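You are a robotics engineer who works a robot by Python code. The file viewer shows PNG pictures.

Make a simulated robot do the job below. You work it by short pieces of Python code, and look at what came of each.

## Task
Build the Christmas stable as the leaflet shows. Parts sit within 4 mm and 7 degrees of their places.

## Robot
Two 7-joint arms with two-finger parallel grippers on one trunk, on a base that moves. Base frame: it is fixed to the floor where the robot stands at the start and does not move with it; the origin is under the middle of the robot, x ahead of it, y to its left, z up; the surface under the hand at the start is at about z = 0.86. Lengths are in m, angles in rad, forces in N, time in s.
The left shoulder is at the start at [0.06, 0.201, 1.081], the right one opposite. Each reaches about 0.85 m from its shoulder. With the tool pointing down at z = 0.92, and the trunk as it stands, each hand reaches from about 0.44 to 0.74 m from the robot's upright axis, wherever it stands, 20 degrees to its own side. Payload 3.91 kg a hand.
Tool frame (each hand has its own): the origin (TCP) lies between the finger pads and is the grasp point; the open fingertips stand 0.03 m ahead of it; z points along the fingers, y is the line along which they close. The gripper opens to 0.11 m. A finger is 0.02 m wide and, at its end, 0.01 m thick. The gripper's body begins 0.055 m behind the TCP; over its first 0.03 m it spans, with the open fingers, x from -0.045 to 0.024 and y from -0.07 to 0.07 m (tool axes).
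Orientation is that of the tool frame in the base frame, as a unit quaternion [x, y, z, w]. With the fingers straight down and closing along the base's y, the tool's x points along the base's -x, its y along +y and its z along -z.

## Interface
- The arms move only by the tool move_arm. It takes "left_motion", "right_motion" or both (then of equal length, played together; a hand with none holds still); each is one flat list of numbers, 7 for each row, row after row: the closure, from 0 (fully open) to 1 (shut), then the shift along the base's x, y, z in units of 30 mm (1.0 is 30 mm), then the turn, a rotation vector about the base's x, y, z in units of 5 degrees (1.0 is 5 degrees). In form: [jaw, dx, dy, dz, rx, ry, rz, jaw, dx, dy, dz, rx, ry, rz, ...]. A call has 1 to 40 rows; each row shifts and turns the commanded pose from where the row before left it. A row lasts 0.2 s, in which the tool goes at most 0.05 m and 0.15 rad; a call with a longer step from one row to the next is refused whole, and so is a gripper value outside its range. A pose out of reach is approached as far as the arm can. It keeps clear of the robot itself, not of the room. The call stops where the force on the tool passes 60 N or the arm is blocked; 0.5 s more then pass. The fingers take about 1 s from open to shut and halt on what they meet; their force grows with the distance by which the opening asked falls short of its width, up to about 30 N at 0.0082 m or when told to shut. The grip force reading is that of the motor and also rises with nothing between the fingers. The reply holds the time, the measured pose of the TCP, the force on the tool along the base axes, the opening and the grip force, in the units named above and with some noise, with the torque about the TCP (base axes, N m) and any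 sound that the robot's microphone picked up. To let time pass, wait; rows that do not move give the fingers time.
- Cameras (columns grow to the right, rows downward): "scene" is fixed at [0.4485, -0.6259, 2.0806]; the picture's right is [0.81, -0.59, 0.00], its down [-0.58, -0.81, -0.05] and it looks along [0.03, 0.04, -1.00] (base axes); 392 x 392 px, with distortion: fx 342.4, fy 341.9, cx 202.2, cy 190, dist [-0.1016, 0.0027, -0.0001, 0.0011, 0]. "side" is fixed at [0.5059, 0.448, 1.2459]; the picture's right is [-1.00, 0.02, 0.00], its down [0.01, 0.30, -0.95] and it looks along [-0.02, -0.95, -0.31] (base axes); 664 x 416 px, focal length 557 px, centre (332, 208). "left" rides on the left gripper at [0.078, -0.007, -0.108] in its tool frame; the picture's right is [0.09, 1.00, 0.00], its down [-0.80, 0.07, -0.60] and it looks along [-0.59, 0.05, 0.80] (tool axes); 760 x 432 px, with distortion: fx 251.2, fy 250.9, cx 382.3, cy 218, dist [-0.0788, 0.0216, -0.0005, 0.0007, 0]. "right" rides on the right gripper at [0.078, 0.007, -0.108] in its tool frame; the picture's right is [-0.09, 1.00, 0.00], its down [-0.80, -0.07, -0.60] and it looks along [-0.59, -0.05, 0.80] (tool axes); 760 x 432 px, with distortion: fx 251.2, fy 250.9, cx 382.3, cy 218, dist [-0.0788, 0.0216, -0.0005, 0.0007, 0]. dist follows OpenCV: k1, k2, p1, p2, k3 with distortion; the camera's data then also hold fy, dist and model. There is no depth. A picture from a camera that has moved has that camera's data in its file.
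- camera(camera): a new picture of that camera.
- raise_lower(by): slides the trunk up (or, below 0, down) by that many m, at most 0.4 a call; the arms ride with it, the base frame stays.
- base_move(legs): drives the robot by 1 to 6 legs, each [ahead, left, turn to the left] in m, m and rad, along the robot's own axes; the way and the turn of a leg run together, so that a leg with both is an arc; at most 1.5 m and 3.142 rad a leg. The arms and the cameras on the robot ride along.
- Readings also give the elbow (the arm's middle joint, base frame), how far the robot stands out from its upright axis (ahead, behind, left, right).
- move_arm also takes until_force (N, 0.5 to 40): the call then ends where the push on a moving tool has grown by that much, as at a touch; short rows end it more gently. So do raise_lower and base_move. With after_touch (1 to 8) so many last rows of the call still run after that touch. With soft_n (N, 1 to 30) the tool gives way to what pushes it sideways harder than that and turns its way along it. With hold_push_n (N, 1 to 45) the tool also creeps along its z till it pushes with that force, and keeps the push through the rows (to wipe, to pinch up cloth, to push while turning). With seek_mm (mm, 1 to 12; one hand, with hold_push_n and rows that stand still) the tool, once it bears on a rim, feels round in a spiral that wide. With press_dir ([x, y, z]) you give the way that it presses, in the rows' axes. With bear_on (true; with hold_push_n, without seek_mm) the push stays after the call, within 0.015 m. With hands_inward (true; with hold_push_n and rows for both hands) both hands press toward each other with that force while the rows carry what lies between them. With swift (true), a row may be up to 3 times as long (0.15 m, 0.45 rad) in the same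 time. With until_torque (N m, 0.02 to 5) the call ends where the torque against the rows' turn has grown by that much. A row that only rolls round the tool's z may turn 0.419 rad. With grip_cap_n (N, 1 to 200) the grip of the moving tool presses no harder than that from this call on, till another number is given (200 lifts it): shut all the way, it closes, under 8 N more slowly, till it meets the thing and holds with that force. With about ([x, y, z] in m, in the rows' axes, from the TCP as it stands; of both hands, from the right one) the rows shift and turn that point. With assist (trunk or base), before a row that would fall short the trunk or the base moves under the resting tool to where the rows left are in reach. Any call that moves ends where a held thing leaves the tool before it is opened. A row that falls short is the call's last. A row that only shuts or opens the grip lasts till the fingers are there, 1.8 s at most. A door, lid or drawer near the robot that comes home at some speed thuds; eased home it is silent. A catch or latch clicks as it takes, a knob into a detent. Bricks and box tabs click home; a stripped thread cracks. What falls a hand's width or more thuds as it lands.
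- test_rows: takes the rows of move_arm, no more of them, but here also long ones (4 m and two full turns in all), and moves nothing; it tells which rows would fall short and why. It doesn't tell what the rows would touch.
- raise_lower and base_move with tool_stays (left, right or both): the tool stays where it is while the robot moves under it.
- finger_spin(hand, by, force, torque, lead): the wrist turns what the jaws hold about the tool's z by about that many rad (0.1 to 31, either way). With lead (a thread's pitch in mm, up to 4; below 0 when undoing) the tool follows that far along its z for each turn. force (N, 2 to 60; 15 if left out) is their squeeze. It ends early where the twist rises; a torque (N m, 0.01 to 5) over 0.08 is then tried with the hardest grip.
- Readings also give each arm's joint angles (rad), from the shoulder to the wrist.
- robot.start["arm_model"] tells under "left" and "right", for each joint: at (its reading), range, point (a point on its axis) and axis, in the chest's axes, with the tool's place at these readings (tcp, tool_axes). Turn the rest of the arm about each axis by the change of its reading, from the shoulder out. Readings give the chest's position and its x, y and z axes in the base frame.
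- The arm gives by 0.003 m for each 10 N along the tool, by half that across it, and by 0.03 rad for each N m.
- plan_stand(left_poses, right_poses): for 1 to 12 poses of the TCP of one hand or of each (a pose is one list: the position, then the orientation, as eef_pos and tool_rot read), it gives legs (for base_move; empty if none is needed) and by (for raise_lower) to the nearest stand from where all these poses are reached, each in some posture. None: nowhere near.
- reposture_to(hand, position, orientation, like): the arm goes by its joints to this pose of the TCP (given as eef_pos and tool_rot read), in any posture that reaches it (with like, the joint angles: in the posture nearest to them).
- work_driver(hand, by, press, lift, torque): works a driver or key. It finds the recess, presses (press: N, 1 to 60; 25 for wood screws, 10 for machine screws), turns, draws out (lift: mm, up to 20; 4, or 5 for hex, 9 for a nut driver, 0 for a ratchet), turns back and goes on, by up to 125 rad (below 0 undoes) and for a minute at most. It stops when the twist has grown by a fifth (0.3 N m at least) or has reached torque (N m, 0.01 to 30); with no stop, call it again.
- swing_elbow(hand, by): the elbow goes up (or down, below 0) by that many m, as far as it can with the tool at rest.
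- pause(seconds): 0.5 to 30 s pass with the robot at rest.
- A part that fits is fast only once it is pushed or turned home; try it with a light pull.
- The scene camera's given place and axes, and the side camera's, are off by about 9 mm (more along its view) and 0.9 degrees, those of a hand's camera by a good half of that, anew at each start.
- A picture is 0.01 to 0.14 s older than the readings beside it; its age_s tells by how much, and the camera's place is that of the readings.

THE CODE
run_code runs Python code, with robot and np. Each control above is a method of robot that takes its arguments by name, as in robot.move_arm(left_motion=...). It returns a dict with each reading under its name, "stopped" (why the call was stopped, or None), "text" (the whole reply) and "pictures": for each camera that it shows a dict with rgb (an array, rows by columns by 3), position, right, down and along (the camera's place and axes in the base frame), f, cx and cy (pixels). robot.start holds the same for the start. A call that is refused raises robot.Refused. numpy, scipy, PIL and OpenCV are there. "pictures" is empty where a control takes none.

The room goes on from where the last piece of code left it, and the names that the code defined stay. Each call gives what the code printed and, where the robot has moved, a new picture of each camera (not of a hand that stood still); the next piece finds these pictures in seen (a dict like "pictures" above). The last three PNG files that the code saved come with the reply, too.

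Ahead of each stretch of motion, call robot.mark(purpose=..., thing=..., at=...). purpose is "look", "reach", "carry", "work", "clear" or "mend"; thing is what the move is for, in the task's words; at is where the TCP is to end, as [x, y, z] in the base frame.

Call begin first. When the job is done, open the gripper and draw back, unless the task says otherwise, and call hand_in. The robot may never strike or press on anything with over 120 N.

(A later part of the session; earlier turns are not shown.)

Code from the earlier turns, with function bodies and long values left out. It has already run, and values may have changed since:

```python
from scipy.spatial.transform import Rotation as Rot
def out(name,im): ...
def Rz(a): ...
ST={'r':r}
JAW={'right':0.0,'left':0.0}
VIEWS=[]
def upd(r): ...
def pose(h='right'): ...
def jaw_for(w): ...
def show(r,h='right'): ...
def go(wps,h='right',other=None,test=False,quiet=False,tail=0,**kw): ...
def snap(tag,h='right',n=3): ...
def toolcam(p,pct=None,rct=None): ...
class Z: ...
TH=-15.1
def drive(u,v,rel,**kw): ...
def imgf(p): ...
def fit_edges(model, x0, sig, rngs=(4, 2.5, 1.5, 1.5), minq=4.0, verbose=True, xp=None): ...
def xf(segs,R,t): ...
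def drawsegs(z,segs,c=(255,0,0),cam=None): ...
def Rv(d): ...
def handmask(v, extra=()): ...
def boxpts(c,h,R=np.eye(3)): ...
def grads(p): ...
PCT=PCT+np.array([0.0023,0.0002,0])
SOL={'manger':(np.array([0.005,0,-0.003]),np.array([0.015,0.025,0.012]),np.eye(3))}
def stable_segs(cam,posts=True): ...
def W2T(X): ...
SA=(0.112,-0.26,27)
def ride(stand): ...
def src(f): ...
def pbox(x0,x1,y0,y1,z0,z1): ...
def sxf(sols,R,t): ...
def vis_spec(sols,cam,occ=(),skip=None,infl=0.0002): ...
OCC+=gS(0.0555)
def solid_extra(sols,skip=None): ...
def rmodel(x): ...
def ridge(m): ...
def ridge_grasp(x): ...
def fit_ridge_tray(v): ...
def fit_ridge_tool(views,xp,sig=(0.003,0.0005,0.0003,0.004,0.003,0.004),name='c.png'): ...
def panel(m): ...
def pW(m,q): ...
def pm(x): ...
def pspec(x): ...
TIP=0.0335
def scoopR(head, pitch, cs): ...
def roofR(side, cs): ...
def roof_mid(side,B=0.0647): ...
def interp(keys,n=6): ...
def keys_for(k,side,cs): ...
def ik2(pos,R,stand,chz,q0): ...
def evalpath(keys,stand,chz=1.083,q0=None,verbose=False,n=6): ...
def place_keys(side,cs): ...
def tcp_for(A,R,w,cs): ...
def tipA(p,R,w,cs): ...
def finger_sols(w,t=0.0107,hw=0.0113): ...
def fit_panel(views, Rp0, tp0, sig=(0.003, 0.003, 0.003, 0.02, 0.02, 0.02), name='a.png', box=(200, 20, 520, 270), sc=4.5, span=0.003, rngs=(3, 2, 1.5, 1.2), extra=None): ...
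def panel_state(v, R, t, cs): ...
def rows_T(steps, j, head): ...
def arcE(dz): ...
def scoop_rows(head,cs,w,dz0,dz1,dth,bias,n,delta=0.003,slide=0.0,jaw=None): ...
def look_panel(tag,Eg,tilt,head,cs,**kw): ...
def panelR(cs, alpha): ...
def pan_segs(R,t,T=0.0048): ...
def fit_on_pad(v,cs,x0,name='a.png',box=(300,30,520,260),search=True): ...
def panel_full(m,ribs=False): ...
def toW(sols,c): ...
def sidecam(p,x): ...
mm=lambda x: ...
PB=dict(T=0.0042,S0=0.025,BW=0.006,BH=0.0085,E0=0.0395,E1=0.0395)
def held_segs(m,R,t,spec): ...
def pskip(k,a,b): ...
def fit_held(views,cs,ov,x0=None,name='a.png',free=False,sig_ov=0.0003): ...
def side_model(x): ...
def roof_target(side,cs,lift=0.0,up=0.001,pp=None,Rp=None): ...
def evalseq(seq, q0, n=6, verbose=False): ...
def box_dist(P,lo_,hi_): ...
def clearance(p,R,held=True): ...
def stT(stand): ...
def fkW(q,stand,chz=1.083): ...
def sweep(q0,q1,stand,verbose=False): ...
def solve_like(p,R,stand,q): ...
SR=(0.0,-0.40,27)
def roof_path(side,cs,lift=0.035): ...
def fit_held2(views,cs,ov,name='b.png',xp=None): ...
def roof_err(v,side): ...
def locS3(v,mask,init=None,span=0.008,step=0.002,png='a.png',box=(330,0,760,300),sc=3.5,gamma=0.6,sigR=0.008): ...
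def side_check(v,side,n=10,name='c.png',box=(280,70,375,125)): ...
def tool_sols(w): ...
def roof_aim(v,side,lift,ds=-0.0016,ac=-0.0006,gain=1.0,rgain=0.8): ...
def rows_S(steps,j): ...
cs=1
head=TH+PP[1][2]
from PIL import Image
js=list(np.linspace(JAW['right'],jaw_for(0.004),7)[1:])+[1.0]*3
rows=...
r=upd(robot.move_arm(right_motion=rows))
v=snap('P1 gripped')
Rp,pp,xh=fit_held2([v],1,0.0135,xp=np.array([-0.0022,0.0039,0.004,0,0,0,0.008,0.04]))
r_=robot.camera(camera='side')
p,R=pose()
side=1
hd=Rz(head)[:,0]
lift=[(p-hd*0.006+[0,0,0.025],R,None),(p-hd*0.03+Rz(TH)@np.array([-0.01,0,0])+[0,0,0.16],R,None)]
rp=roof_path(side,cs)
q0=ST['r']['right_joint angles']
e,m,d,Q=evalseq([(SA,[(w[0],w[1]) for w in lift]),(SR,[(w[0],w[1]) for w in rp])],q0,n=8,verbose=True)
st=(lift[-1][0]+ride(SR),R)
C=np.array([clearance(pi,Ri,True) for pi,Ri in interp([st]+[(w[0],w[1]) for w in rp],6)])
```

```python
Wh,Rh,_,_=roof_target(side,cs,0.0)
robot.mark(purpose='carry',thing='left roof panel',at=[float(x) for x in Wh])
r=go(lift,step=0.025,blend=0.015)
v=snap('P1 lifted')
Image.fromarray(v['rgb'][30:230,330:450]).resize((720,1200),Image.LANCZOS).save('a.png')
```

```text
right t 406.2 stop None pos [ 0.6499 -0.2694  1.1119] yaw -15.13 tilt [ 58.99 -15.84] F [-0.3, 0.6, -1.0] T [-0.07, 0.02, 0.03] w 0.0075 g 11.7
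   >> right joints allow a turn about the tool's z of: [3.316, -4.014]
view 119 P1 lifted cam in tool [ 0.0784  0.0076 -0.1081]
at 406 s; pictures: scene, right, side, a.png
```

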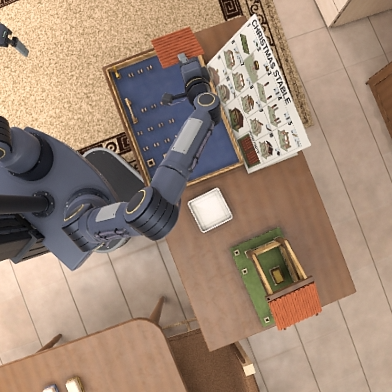

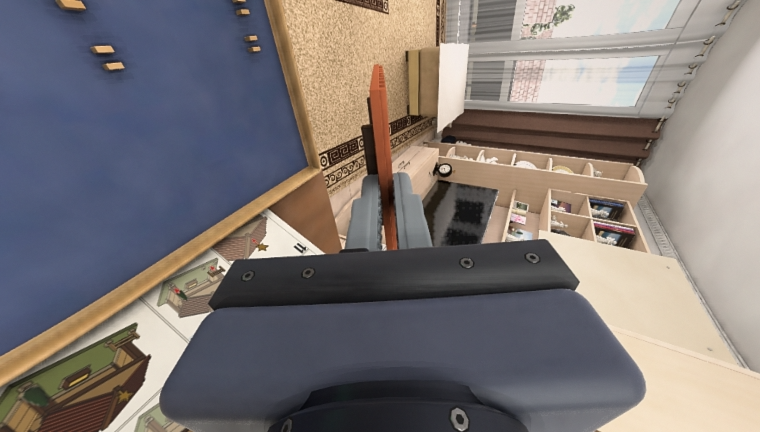

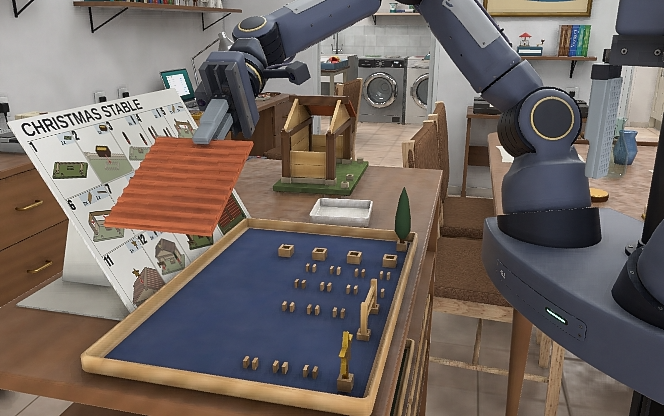

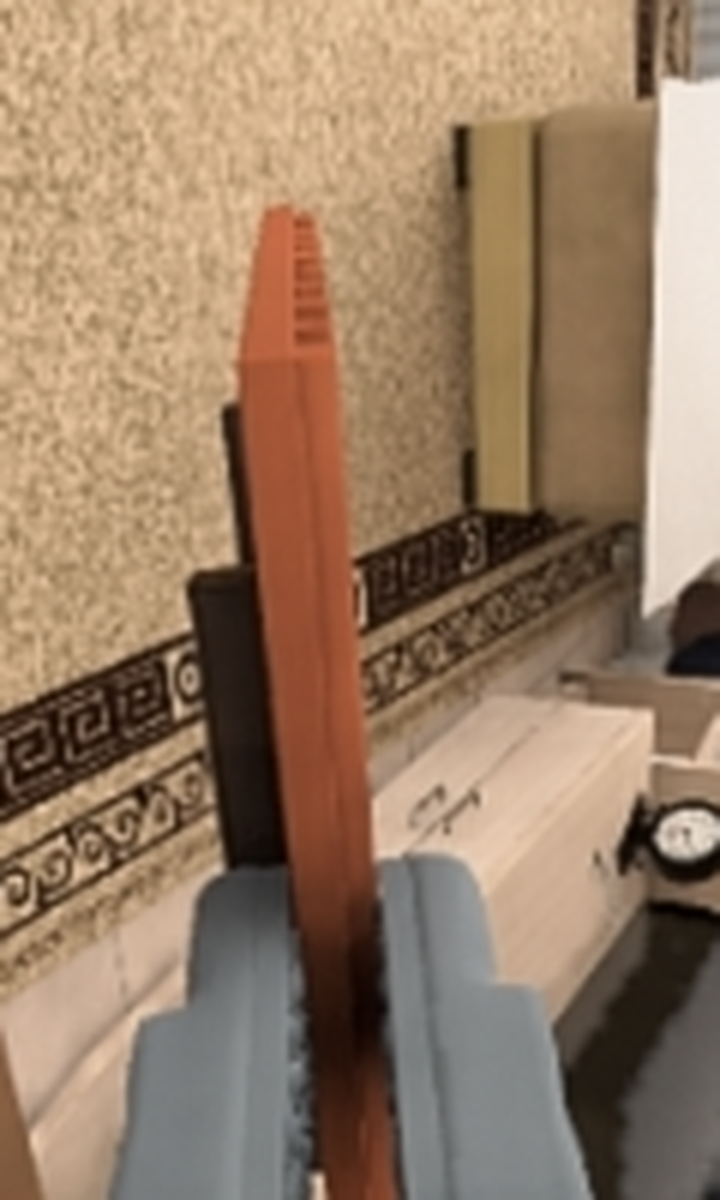

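```python
r=drive(*SR)
v2=snap('P1 carried')
def fit_held3(views,cs,ov,xp,name='b.png'):
    m_=handmask(views[0]); m_[170:]=0
    for q in views: imgf(q); grads(q)
    def un(x):
        m=dict(PB); m.update(BH=x[6],E0=x[7],E1=x[7]); return m,panelR(cs,0)@Rv(x[3:6]),np.array([x[0],-cs*x[1],TIP-ov])
    m,R,t=un(xp); sp=vis_spec(sxf(panel_full(m),R,t),PCT,skip=pskip)
    def mm(x):
        m,R,t=un(x); S=held_segs(m,R,t,sp)
        S+=xf([(np.array([0.0075,y0,m['T']+x[2]]),np.array([0.0075,y0+0.03,m['T']+x[2]]),0) for y0 in(-0.06,-0.03,0,0.03)],R,t)
        return [(toolcam(q),S,m_) for q in views]
    x,sd=fit_edges(mm,xp,[0.002,0.0002,0.0005,0.002,0.02,0.01,0.0005,0.0005],rngs=(1.5,1.2,1.2),minq=2.5,xp=xp)
    print('side %.2f y %.2f rib %.2f'%tuple(x[:3]*1000),'rot',np.round(np.degrees(x[3:6]),2),'BH,E',np.round(x[6:]*1000,2),'sd',np.round(sd*1000,2))
    out(name,np.hstack([drawsegs(Z(toolcam(q),(355,50,425,190),8,gamma=0.55),mm(x)[0][1],(0,255,255)).im for q in views]))
    return un(x)[1:]+(x,)
Rp,pp,xh=fit_held3([v,v2],1,0.0135,np.array([-0.0022,0.004,0.004,0,-0.007,0,0.008,0.04]))
rp=roof_path(side,cs)
t=go(rp,test=True,blend=0.05)
```

```text
right t 408.2 stop None pos [ 0.5057 -0.3753  1.1127] yaw -15.82 tilt [ 58.76 -16.54] F [0.0, -0.2, -0.1] T [-0.07, 0.03, 0.03] w 0.0075 g 11.8
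base [-0.1054, -0.383, 0.208] uv [-0.002  -0.3972] rel 27.0 chest [-0.1104, -0.3952, 1.0856] 11.653770443483216 [0.623, 0.289, 0.407, 0.417]
view 120 P1 carried cam in tool [ 0.0779  0.0068 -0.1095]
n 222 med 0.11 in 0.98
side -2.15 y 4.00 rib 4.19 rot [-0.06  0.8   0.26] BH,E [ 8.5  39.92] sd [0.08 0.07 0.06 1.33 1.58 2.07 0.08 0.15]
24 rows: every row is in reach
at 408 s; pictures: scene, right, left, side, b.png
```

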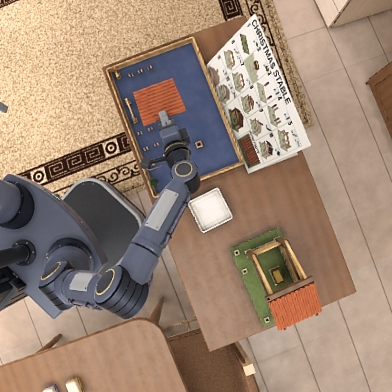

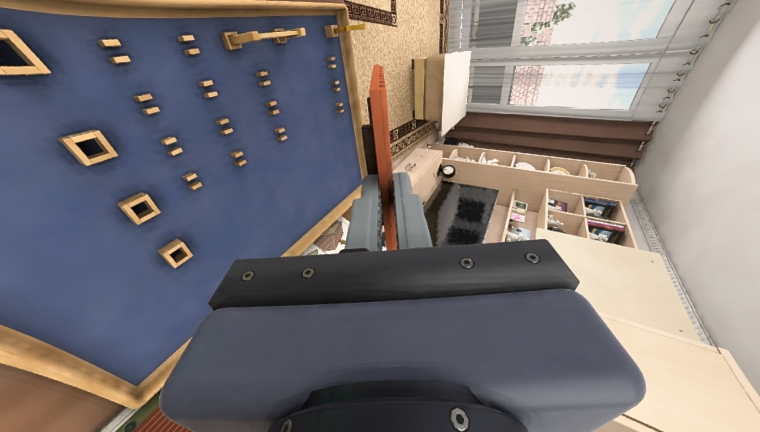

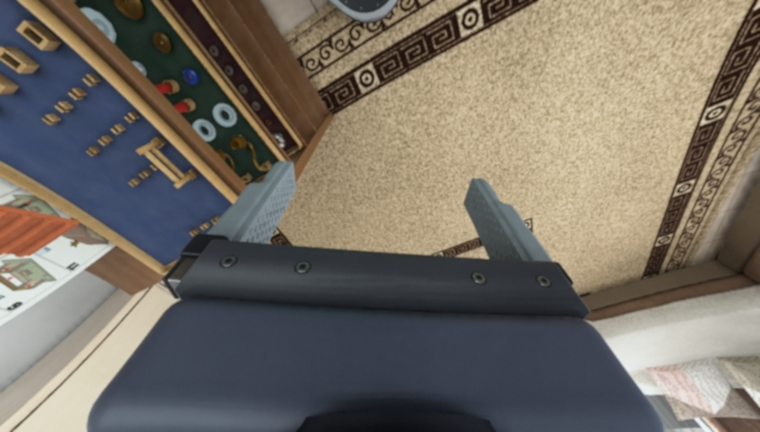

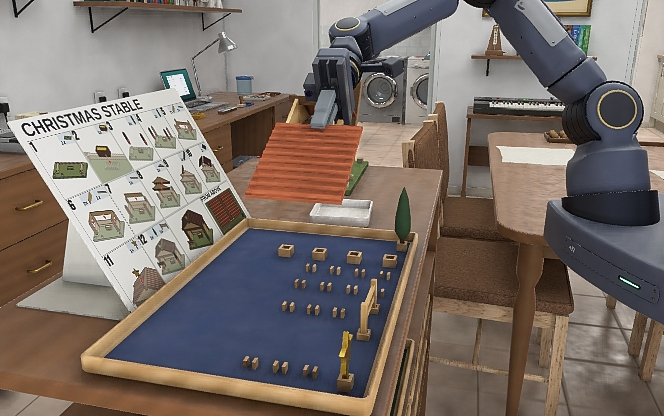

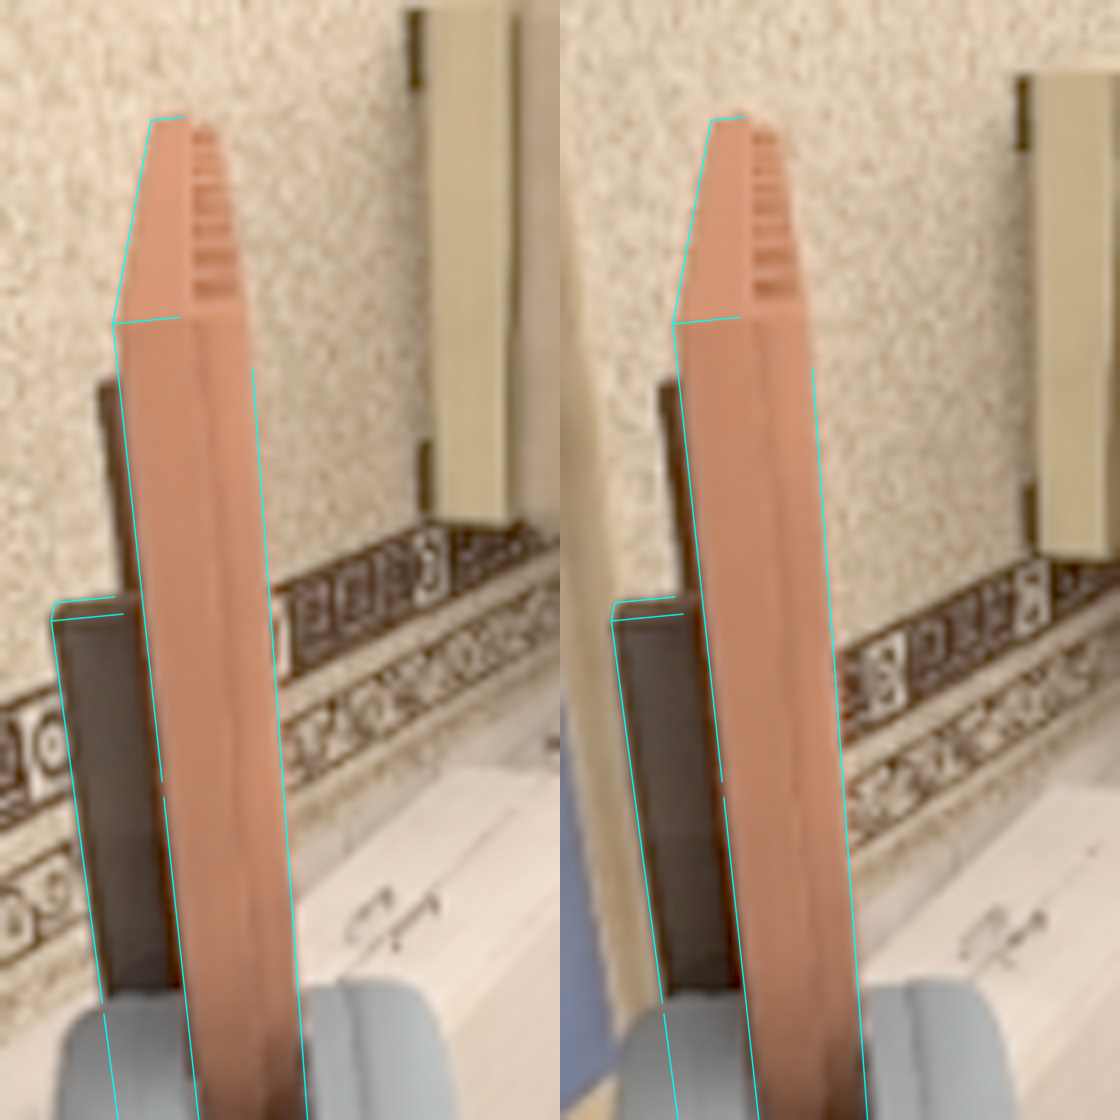

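```python
# P2 as placed
m2,e2,n2=roof_mid(-1); tR2=np.c_[[1.,0,0],np.cross(n2,[1.,0,0]),n2]
SOL['P2']=sxf(panel_full(PB),tR2,m2+np.array([-0.075-0.00065,0,0])-e2*0.0016); OCC.extend(SOL['P2'])
Wh,Rh,_,_=roof_target(side,cs,0.035,pp=pp,Rp=Rp)
rp=roof_path(side,cs); rp[-2]=(Wh+[0,0,0.055],Rh,None); rp[-1]=(Wh,Rh,None)
t=go(rp,test=True,blend=0.05,rstep=0.10)
assert 'every row' in t['text']
r=go(rp,blend=0.05,rstep=0.10); print(np.round(r['right_joint angles'],2))
v=snap('P1 high')
```

```text
27 rows: every row is in reach
right t 414.7 stop None pos [ 0.4378 -0.8877  1.0677] yaw -103.22 tilt [-41.44 -81.35] F [0.4, -0.4, -1.9] T [-0.01, 0.07, -0.02] w 0.0075 g 12.1
   >> right joints allow a turn about the tool's z of: [5.061, -6.109]
[ 1.13  0.4   0.17  1.97 -0.68 -1.05  1.16]
view 121 P1 high cam in tool [ 0.0767  0.0065 -0.1081]
at 415 s; pictures: scene, right, side
```

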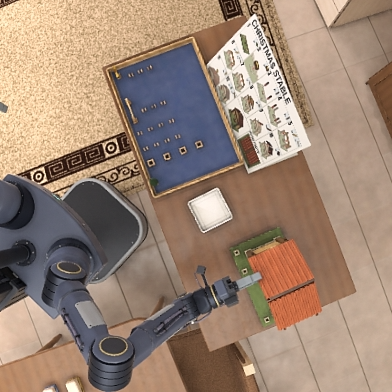

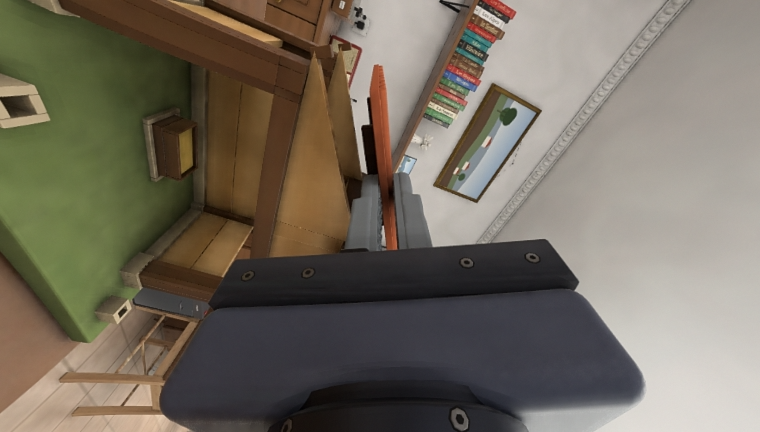

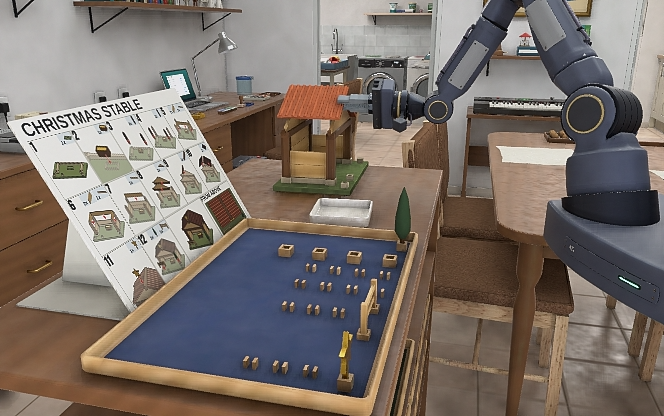

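```python
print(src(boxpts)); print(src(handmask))
pan=np.vstack([s[0] for s in sxf([pbox(-0.002,0.152,-0.067,0.067,-0.010,0.010)],Rp,pp)])
mk=handmask(v,[pan,boxpts([0,0,0.1],[0.066,0.006,0.08])])
locS3(v,mk,init=[-0.002,0,-0.002,0,0,0],box=(0,0,430,340),sc=3.3)
roof_err(v,side)
y=side_check(v,side)
```

```text
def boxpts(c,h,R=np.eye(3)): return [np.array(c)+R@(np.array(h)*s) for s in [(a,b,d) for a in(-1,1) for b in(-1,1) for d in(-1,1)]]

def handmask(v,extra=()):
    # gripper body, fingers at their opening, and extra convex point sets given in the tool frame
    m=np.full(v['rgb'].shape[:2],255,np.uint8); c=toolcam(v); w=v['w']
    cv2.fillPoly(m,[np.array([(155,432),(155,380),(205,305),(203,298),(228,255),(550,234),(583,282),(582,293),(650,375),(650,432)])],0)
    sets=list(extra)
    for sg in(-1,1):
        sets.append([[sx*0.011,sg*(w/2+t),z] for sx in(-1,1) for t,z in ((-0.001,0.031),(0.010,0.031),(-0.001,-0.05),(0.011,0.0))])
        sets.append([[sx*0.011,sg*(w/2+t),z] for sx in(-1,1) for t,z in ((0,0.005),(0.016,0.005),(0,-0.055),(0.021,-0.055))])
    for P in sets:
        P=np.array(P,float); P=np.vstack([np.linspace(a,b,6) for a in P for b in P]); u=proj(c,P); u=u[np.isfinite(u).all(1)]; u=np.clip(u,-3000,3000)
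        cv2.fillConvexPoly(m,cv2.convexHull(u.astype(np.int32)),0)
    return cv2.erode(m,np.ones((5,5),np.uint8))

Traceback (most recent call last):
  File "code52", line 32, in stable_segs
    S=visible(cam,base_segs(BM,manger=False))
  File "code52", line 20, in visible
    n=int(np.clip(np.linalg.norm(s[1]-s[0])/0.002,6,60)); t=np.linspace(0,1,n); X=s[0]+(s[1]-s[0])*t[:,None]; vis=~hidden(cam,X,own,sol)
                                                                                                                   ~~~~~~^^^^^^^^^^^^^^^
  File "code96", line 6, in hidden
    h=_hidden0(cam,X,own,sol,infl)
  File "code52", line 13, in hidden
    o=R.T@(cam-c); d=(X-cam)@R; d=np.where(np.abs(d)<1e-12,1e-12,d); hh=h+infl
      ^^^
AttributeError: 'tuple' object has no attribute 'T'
at 415 s; pictures: none, as the robot has not moved
```

```python
P2S=SOL.pop('P2'); print(list(SOL))
locS3(v,mk,init=[-0.002,0,-0.002,0,0,0],box=(0,0,430,340),sc=3.3)
roof_err(v,side)
y=side_check(v,side)
```

```text
['manger', 'BL', 'BLt', 'BR', 'BRt', 'FL', 'FLt', 'FR', 'FRt', 'wl0', 'wb0', 'wr0', 'wb1', 'wl1', 'wr1', 'wb2']
coarse [-0.  -0.7 -6.   0.   0.   0. ]
n 837 med 0.26 in 0.87
tool in S [-94.09  68.74 176.18] corr [-1.1 -0.8 -5.8] [ 0.15 -0.09  0.47] sd [0.12 0.05 0.03]
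  centre a 0.96 | front: down-slope -15.51 lift 25.10 | back: down-slope -14.90 lift 24.92 | rot(roll,pitch,skew) [0.3  0.09 0.32]
n 434 med 0.23 in 0.90
n 99 med 0.29 in 0.85
side cam: panel is off the estimate by a -4.07 z 2.23 [0.28 0.21]
at 415 s; pictures: a.png, c.png
```

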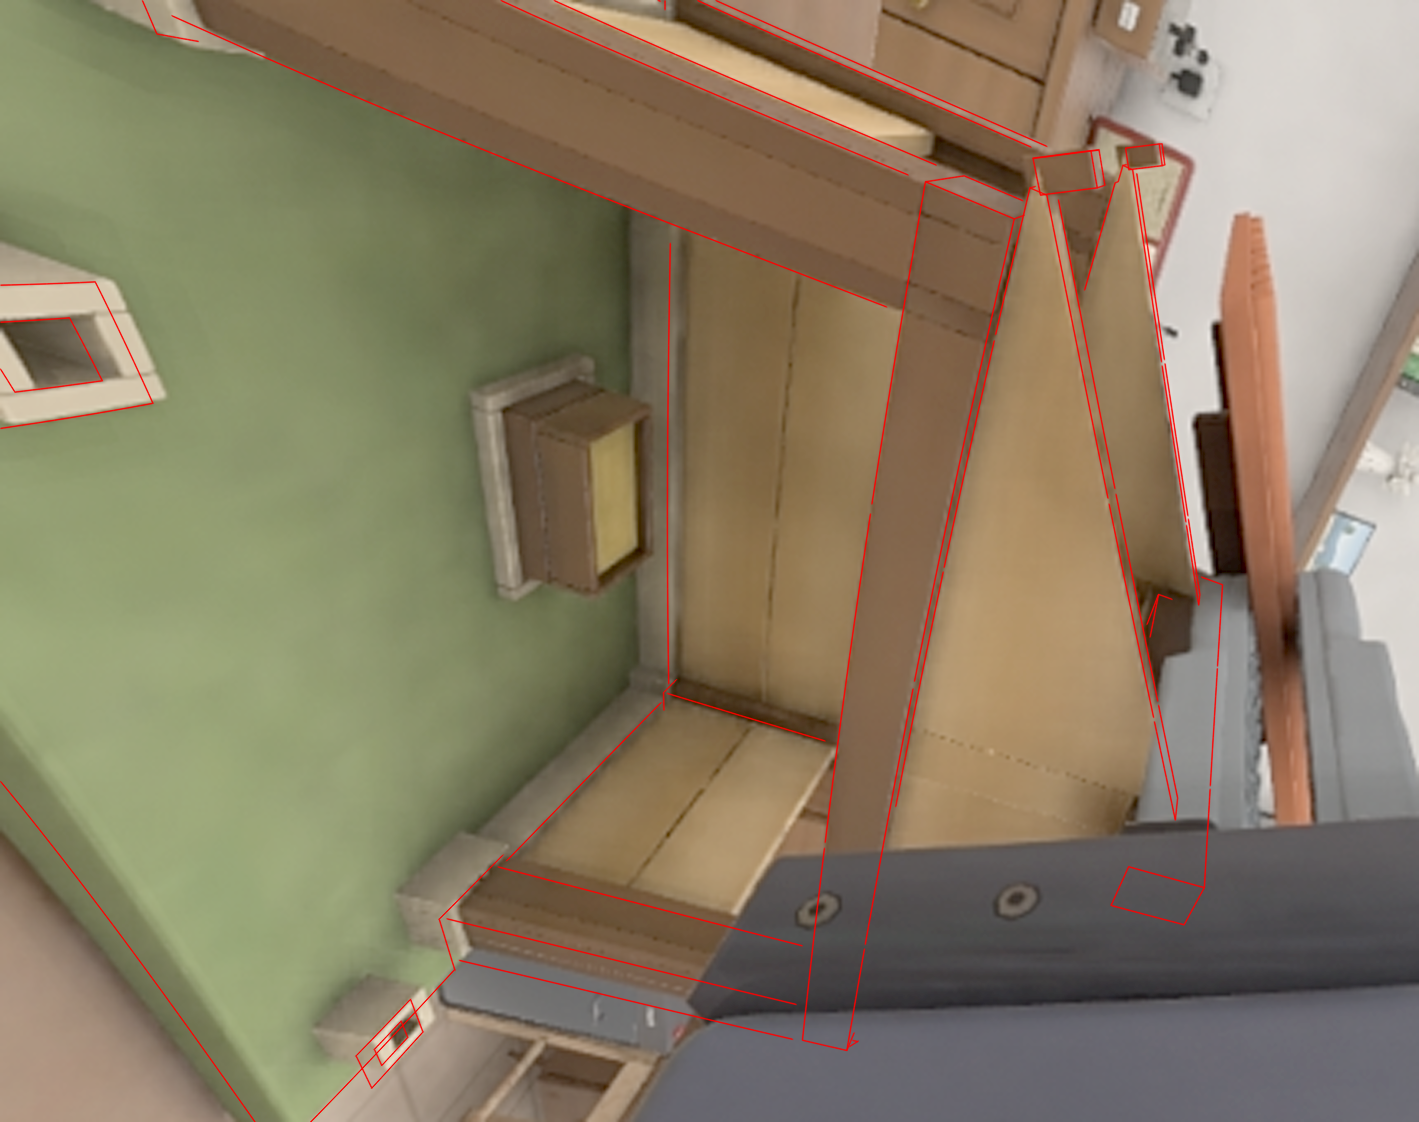

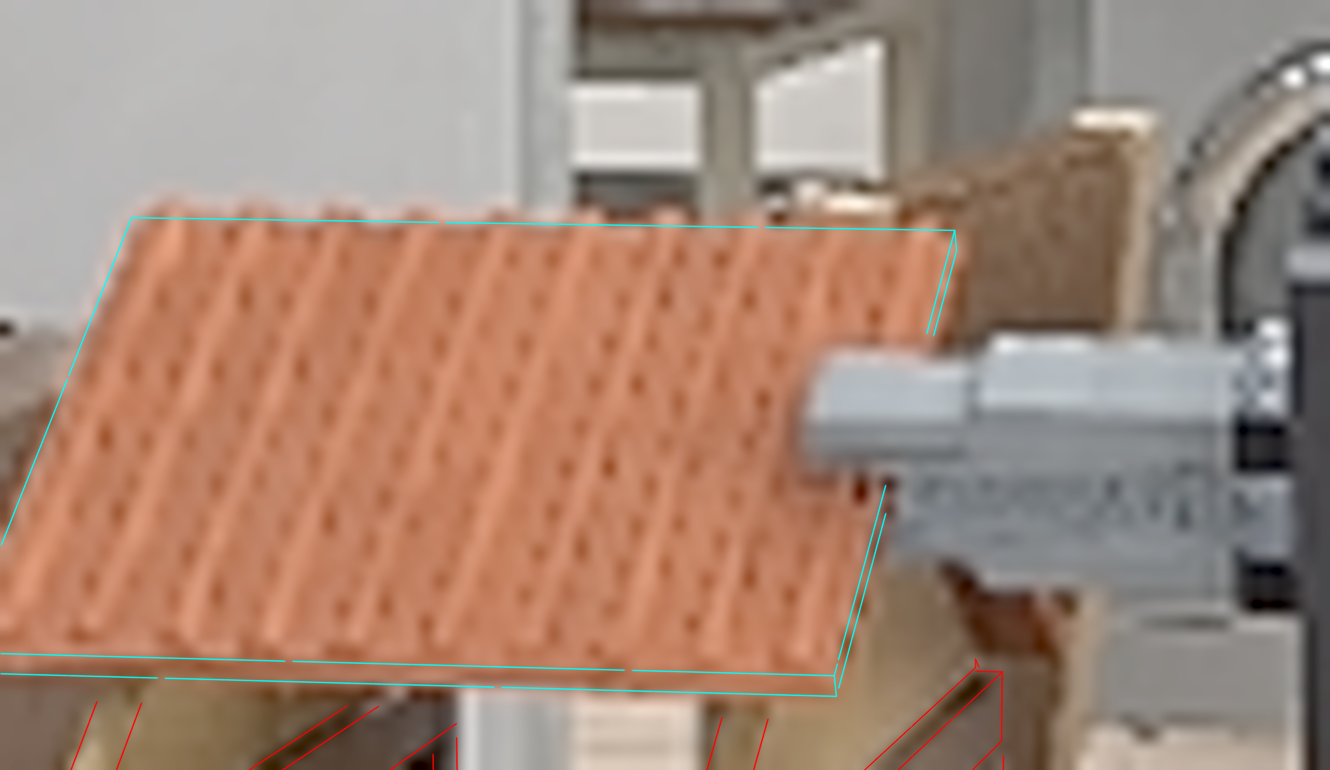

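```python
for init in ([-0.0036,-0.0005,-0.004,0,0,0],[-0.0036,0.001,-0.002,0,0,0],[-0.002,-0.002,-0.003,0,0,0]):
    locS3(v,mk,init=init,span=0,box=(0,0,430,340),sc=3.3)
    roof_err(v,side)
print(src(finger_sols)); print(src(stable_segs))
```

```text
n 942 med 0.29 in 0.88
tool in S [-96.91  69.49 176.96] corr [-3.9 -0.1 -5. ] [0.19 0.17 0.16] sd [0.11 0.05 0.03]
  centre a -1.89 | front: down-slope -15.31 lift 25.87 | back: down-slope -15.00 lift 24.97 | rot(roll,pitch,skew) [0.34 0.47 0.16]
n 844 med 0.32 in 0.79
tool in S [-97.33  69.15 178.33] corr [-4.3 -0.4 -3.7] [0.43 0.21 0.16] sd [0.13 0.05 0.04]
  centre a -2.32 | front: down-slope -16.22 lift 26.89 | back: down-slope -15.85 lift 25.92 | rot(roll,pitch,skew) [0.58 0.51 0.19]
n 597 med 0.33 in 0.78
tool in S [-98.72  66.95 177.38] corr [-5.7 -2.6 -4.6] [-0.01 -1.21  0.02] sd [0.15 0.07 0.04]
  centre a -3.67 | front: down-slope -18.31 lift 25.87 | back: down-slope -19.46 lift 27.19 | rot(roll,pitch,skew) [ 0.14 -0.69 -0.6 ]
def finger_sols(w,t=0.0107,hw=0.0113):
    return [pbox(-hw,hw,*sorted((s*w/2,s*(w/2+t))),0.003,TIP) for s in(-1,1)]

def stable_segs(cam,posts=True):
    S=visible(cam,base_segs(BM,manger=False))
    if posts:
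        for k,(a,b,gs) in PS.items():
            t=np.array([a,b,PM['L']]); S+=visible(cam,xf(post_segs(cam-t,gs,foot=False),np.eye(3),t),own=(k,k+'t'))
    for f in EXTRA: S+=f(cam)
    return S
at 415 s; pictures: a.png
```

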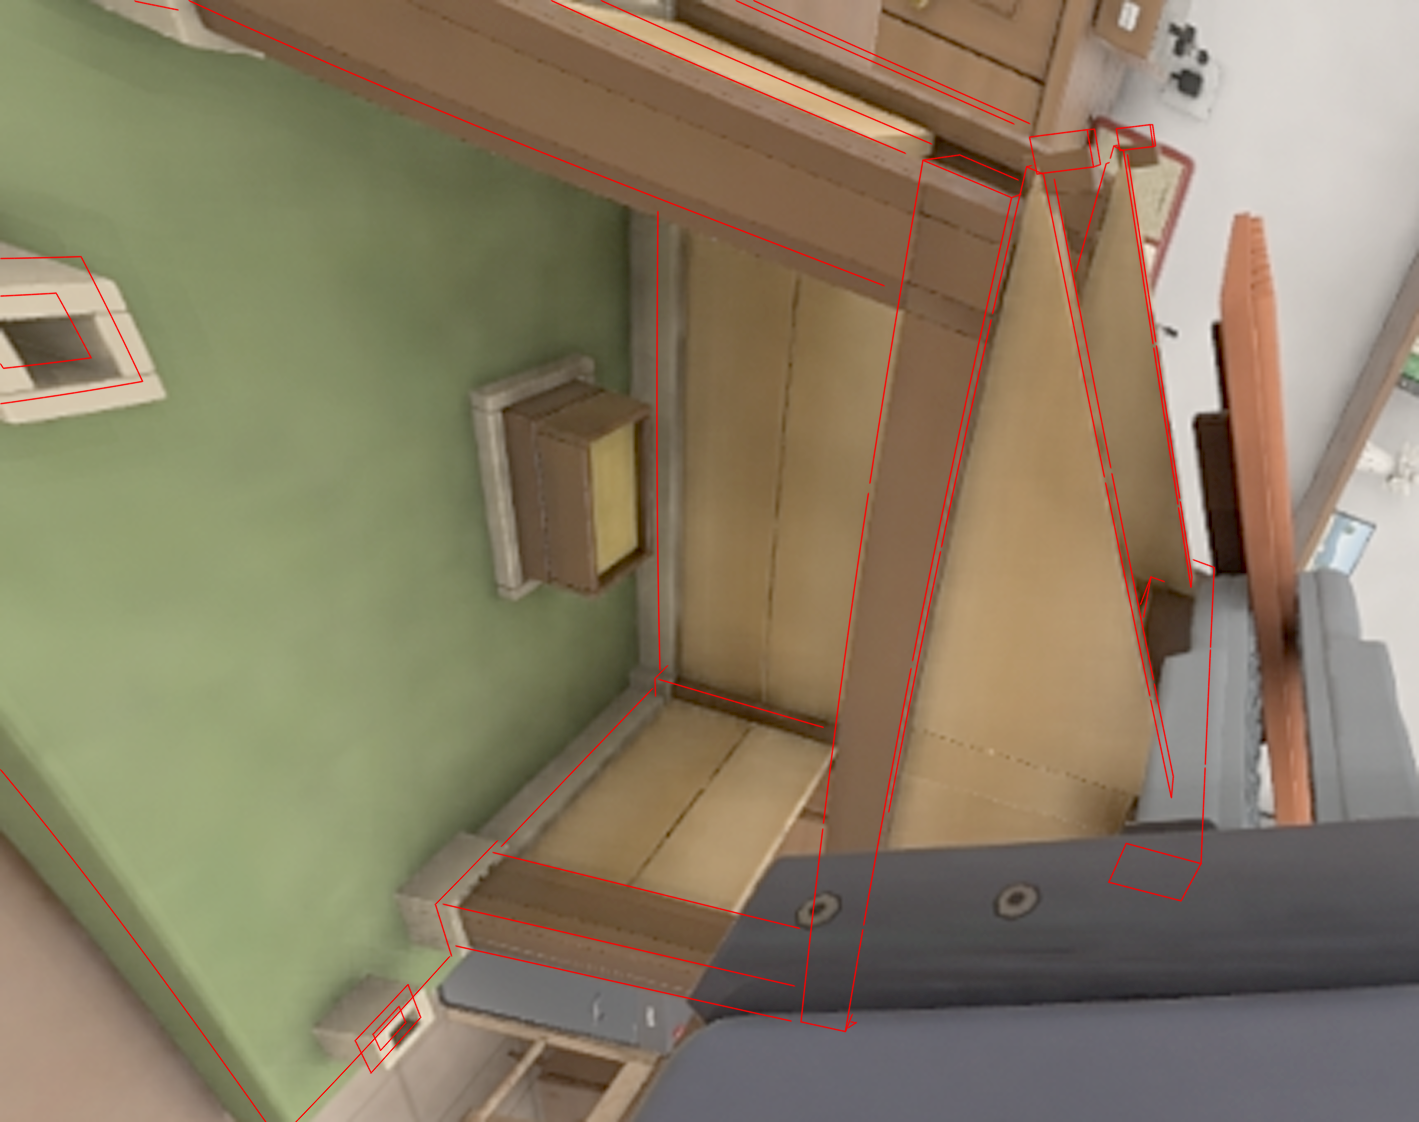

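```python
x=[-0.0036,-0.0005,-0.004,0,0,0]
for it in range(3):
    locS3(v,mk,init=x,span=0,box=(0,0,430,340),sc=3.3); x=v['dS']
roof_err(v,side)
y=side_check(v,side)
```

```text
n 942 med 0.29 in 0.88
tool in S [-96.91  69.49 176.96] corr [-3.9 -0.1 -5. ] [0.19 0.17 0.16] sd [0.11 0.05 0.03]
n 942 med 0.29 in 0.88
tool in S [-96.9   69.49 176.96] corr [-3.9 -0.1 -5. ] [0.2  0.17 0.15] sd [0.11 0.05 0.03]
n 942 med 0.29 in 0.88
tool in S [-96.9   69.49 176.96] corr [-3.9 -0.1 -5. ] [0.2  0.17 0.15] sd [0.11 0.05 0.03]
  centre a -1.88 | front: down-slope -15.32 lift 25.87 | back: down-slope -15.00 lift 24.97 | rot(roll,pitch,skew) [0.34 0.47 0.16]
n 434 med 0.23 in 0.90
n 105 med 0.29 in 0.83
side cam: panel is off the estimate by a -1.48 z 2.00 [0.27 0.21]
at 415 s; pictures: a.png, c.png
```

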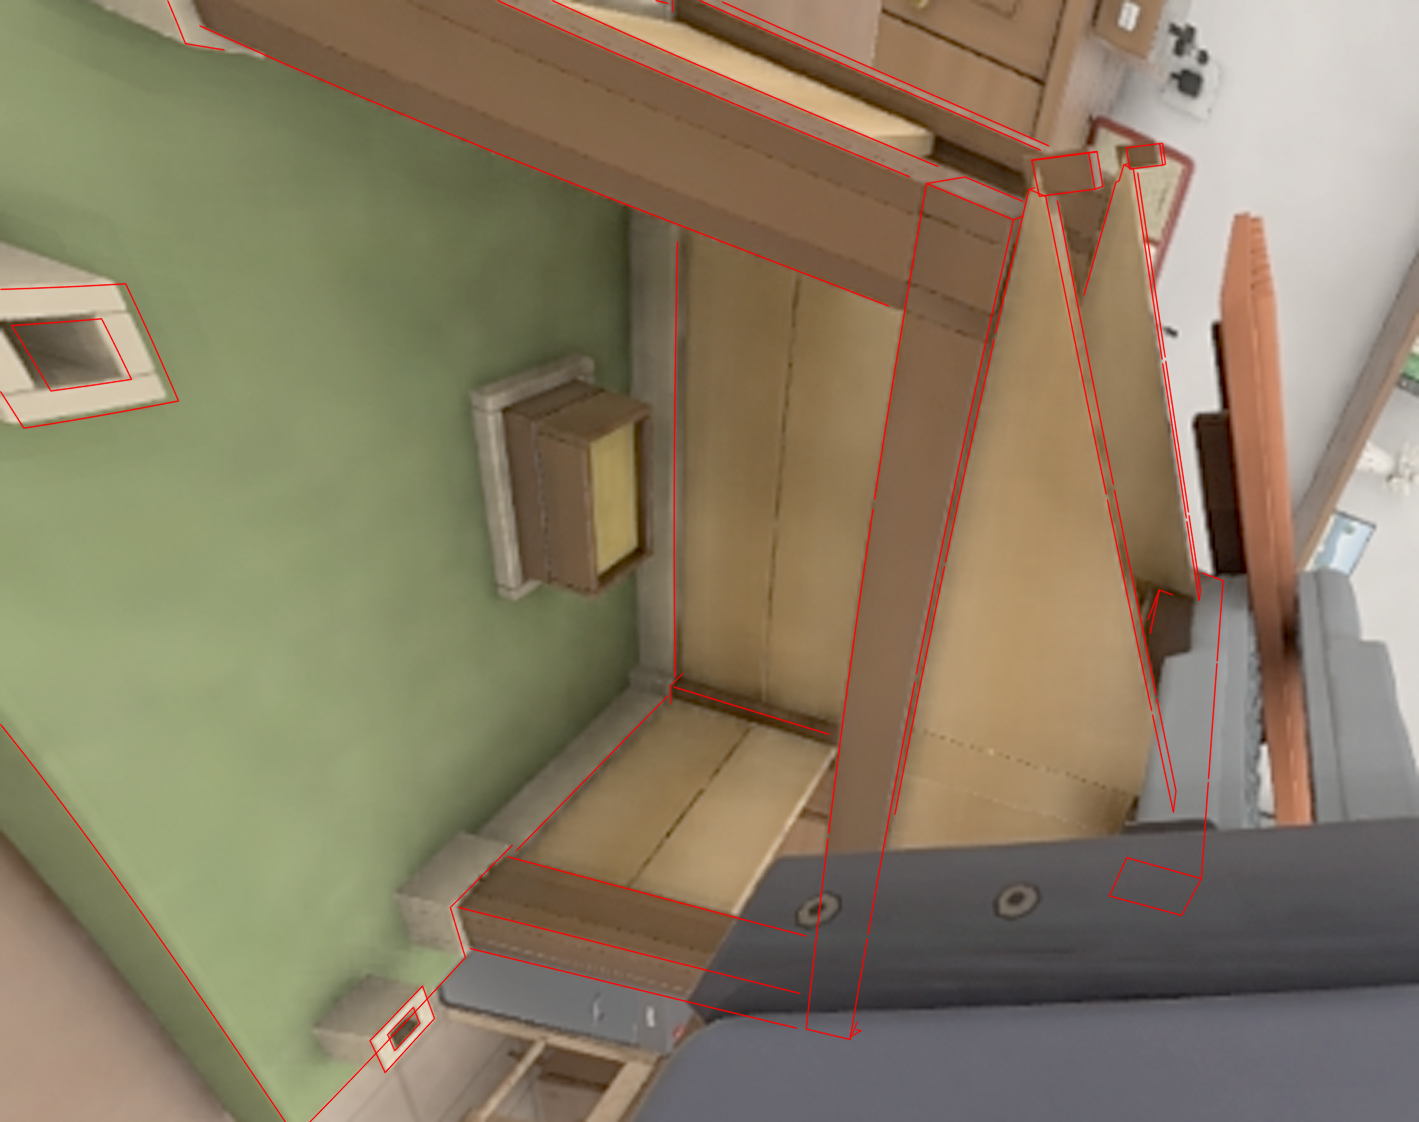

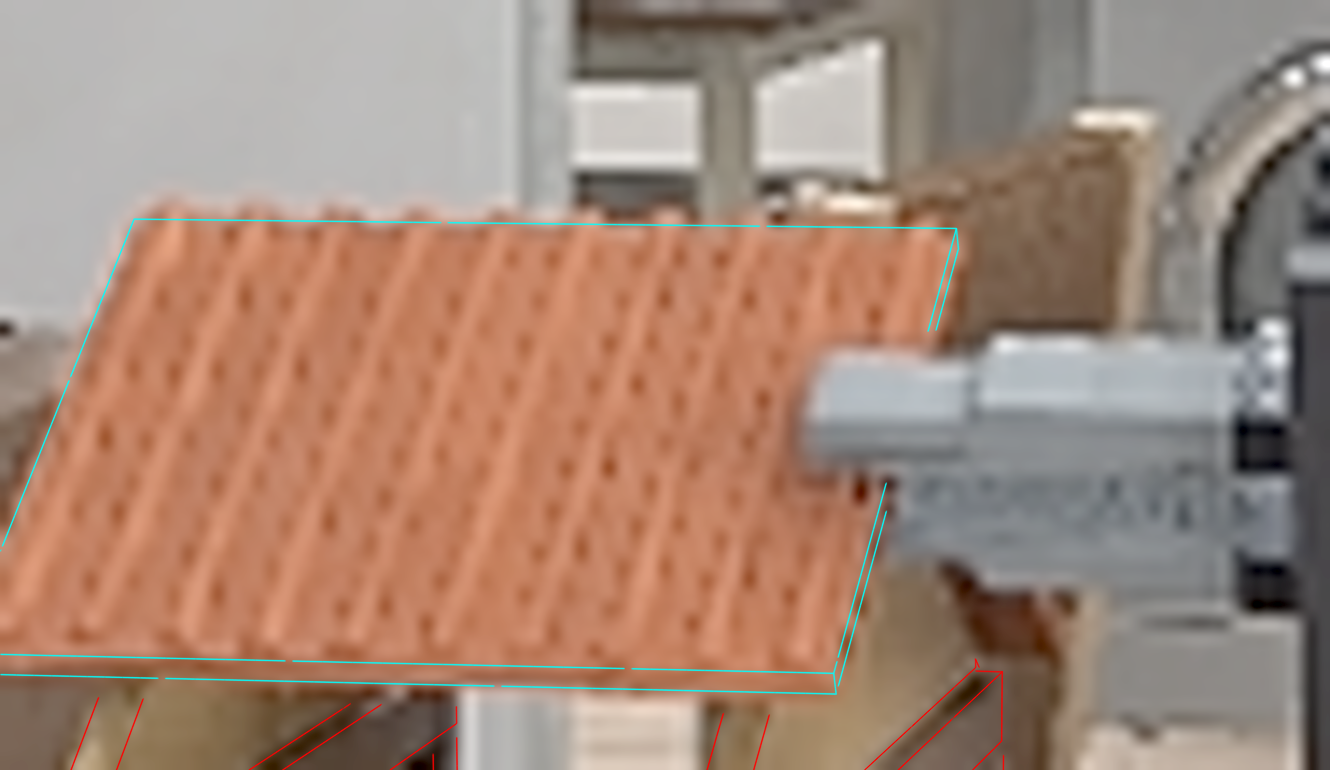

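```python
Rp,pp,xh=fit_held3([VIEWS[119],VIEWS[120],v],1,0.015,np.array([-0.002,0.004,0.004,0,0.012,0,0.008,0.04]))
roof_err(v,side)
W,Rw=roof_aim(v,side,0.013); print(W-pose()[0],np.degrees(Rot.from_matrix(Rw@pose()[1].T).as_rotvec()))
r=go([(W,Rw,None)],step=0.008,until_force=5)
x=v['dS']; v=snap('P1 hover')
locS3(v,mk,init=x,span=0,box=(0,0,430,340),sc=3.3); locS3(v,mk,init=v['dS'],span=0,box=(0,0,430,340),sc=3.3)
roof_err(v,side); y=side_check(v,side)
```

```text
n 387 med 0.12 in 0.97
side -1.95 y 3.91 rib 4.10 rot [-0.04  0.8   0.23] BH,E [ 8.43 40.07] sd [0.08 0.06 0.04 1.2  0.78 1.4  0.06 0.12]
  centre a -3.38 | front: down-slope -15.12 lift 25.95 | back: down-slope -14.86 lift 25.04 | rot(roll,pitch,skew) [0.36 0.47 0.14]
[ 0.004   0.0051 -0.018 ] [-0.3704 -0.3121  0.0814]
right t 416.2 stop None pos [ 0.4402 -0.8829  1.0497] yaw -103.50 tilt [-42.15 -81.78] F [-0.6, -0.5, 0.1] T [0.0, 0.11, -0.01] w 0.0075 g 11.8
   >> right joints allow a turn about the tool's z of: [4.887, -6.109]
view 122 P1 hover cam in tool [ 0.0789  0.007  -0.1075]
n 855 med 0.30 in 0.83
tool in S [-95.27  75.48 159.78] corr [-3.8 -0.3 -4. ] [0.32 0.29 0.29] sd [0.09 0.05 0.04]
n 854 med 0.30 in 0.83
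tool in S [-95.32  75.46 159.78] corr [-3.8 -0.3 -4. ] [0.33 0.27 0.3 ] sd [0.09 0.05 0.04]
  centre a -1.77 | front: down-slope -1.92 lift 14.03 | back: down-slope -2.03 lift 14.38 | rot(roll,pitch,skew) [ 0.2  -0.18 -0.06]
n 401 med 0.26 in 0.89
n 103 med 0.38 in 0.84
side cam: panel is off the estimate by a 0.15 z 1.46 [0.3  0.22]
at 416 s; pictures: scene, right, side, b.png, a.png, c.png
```

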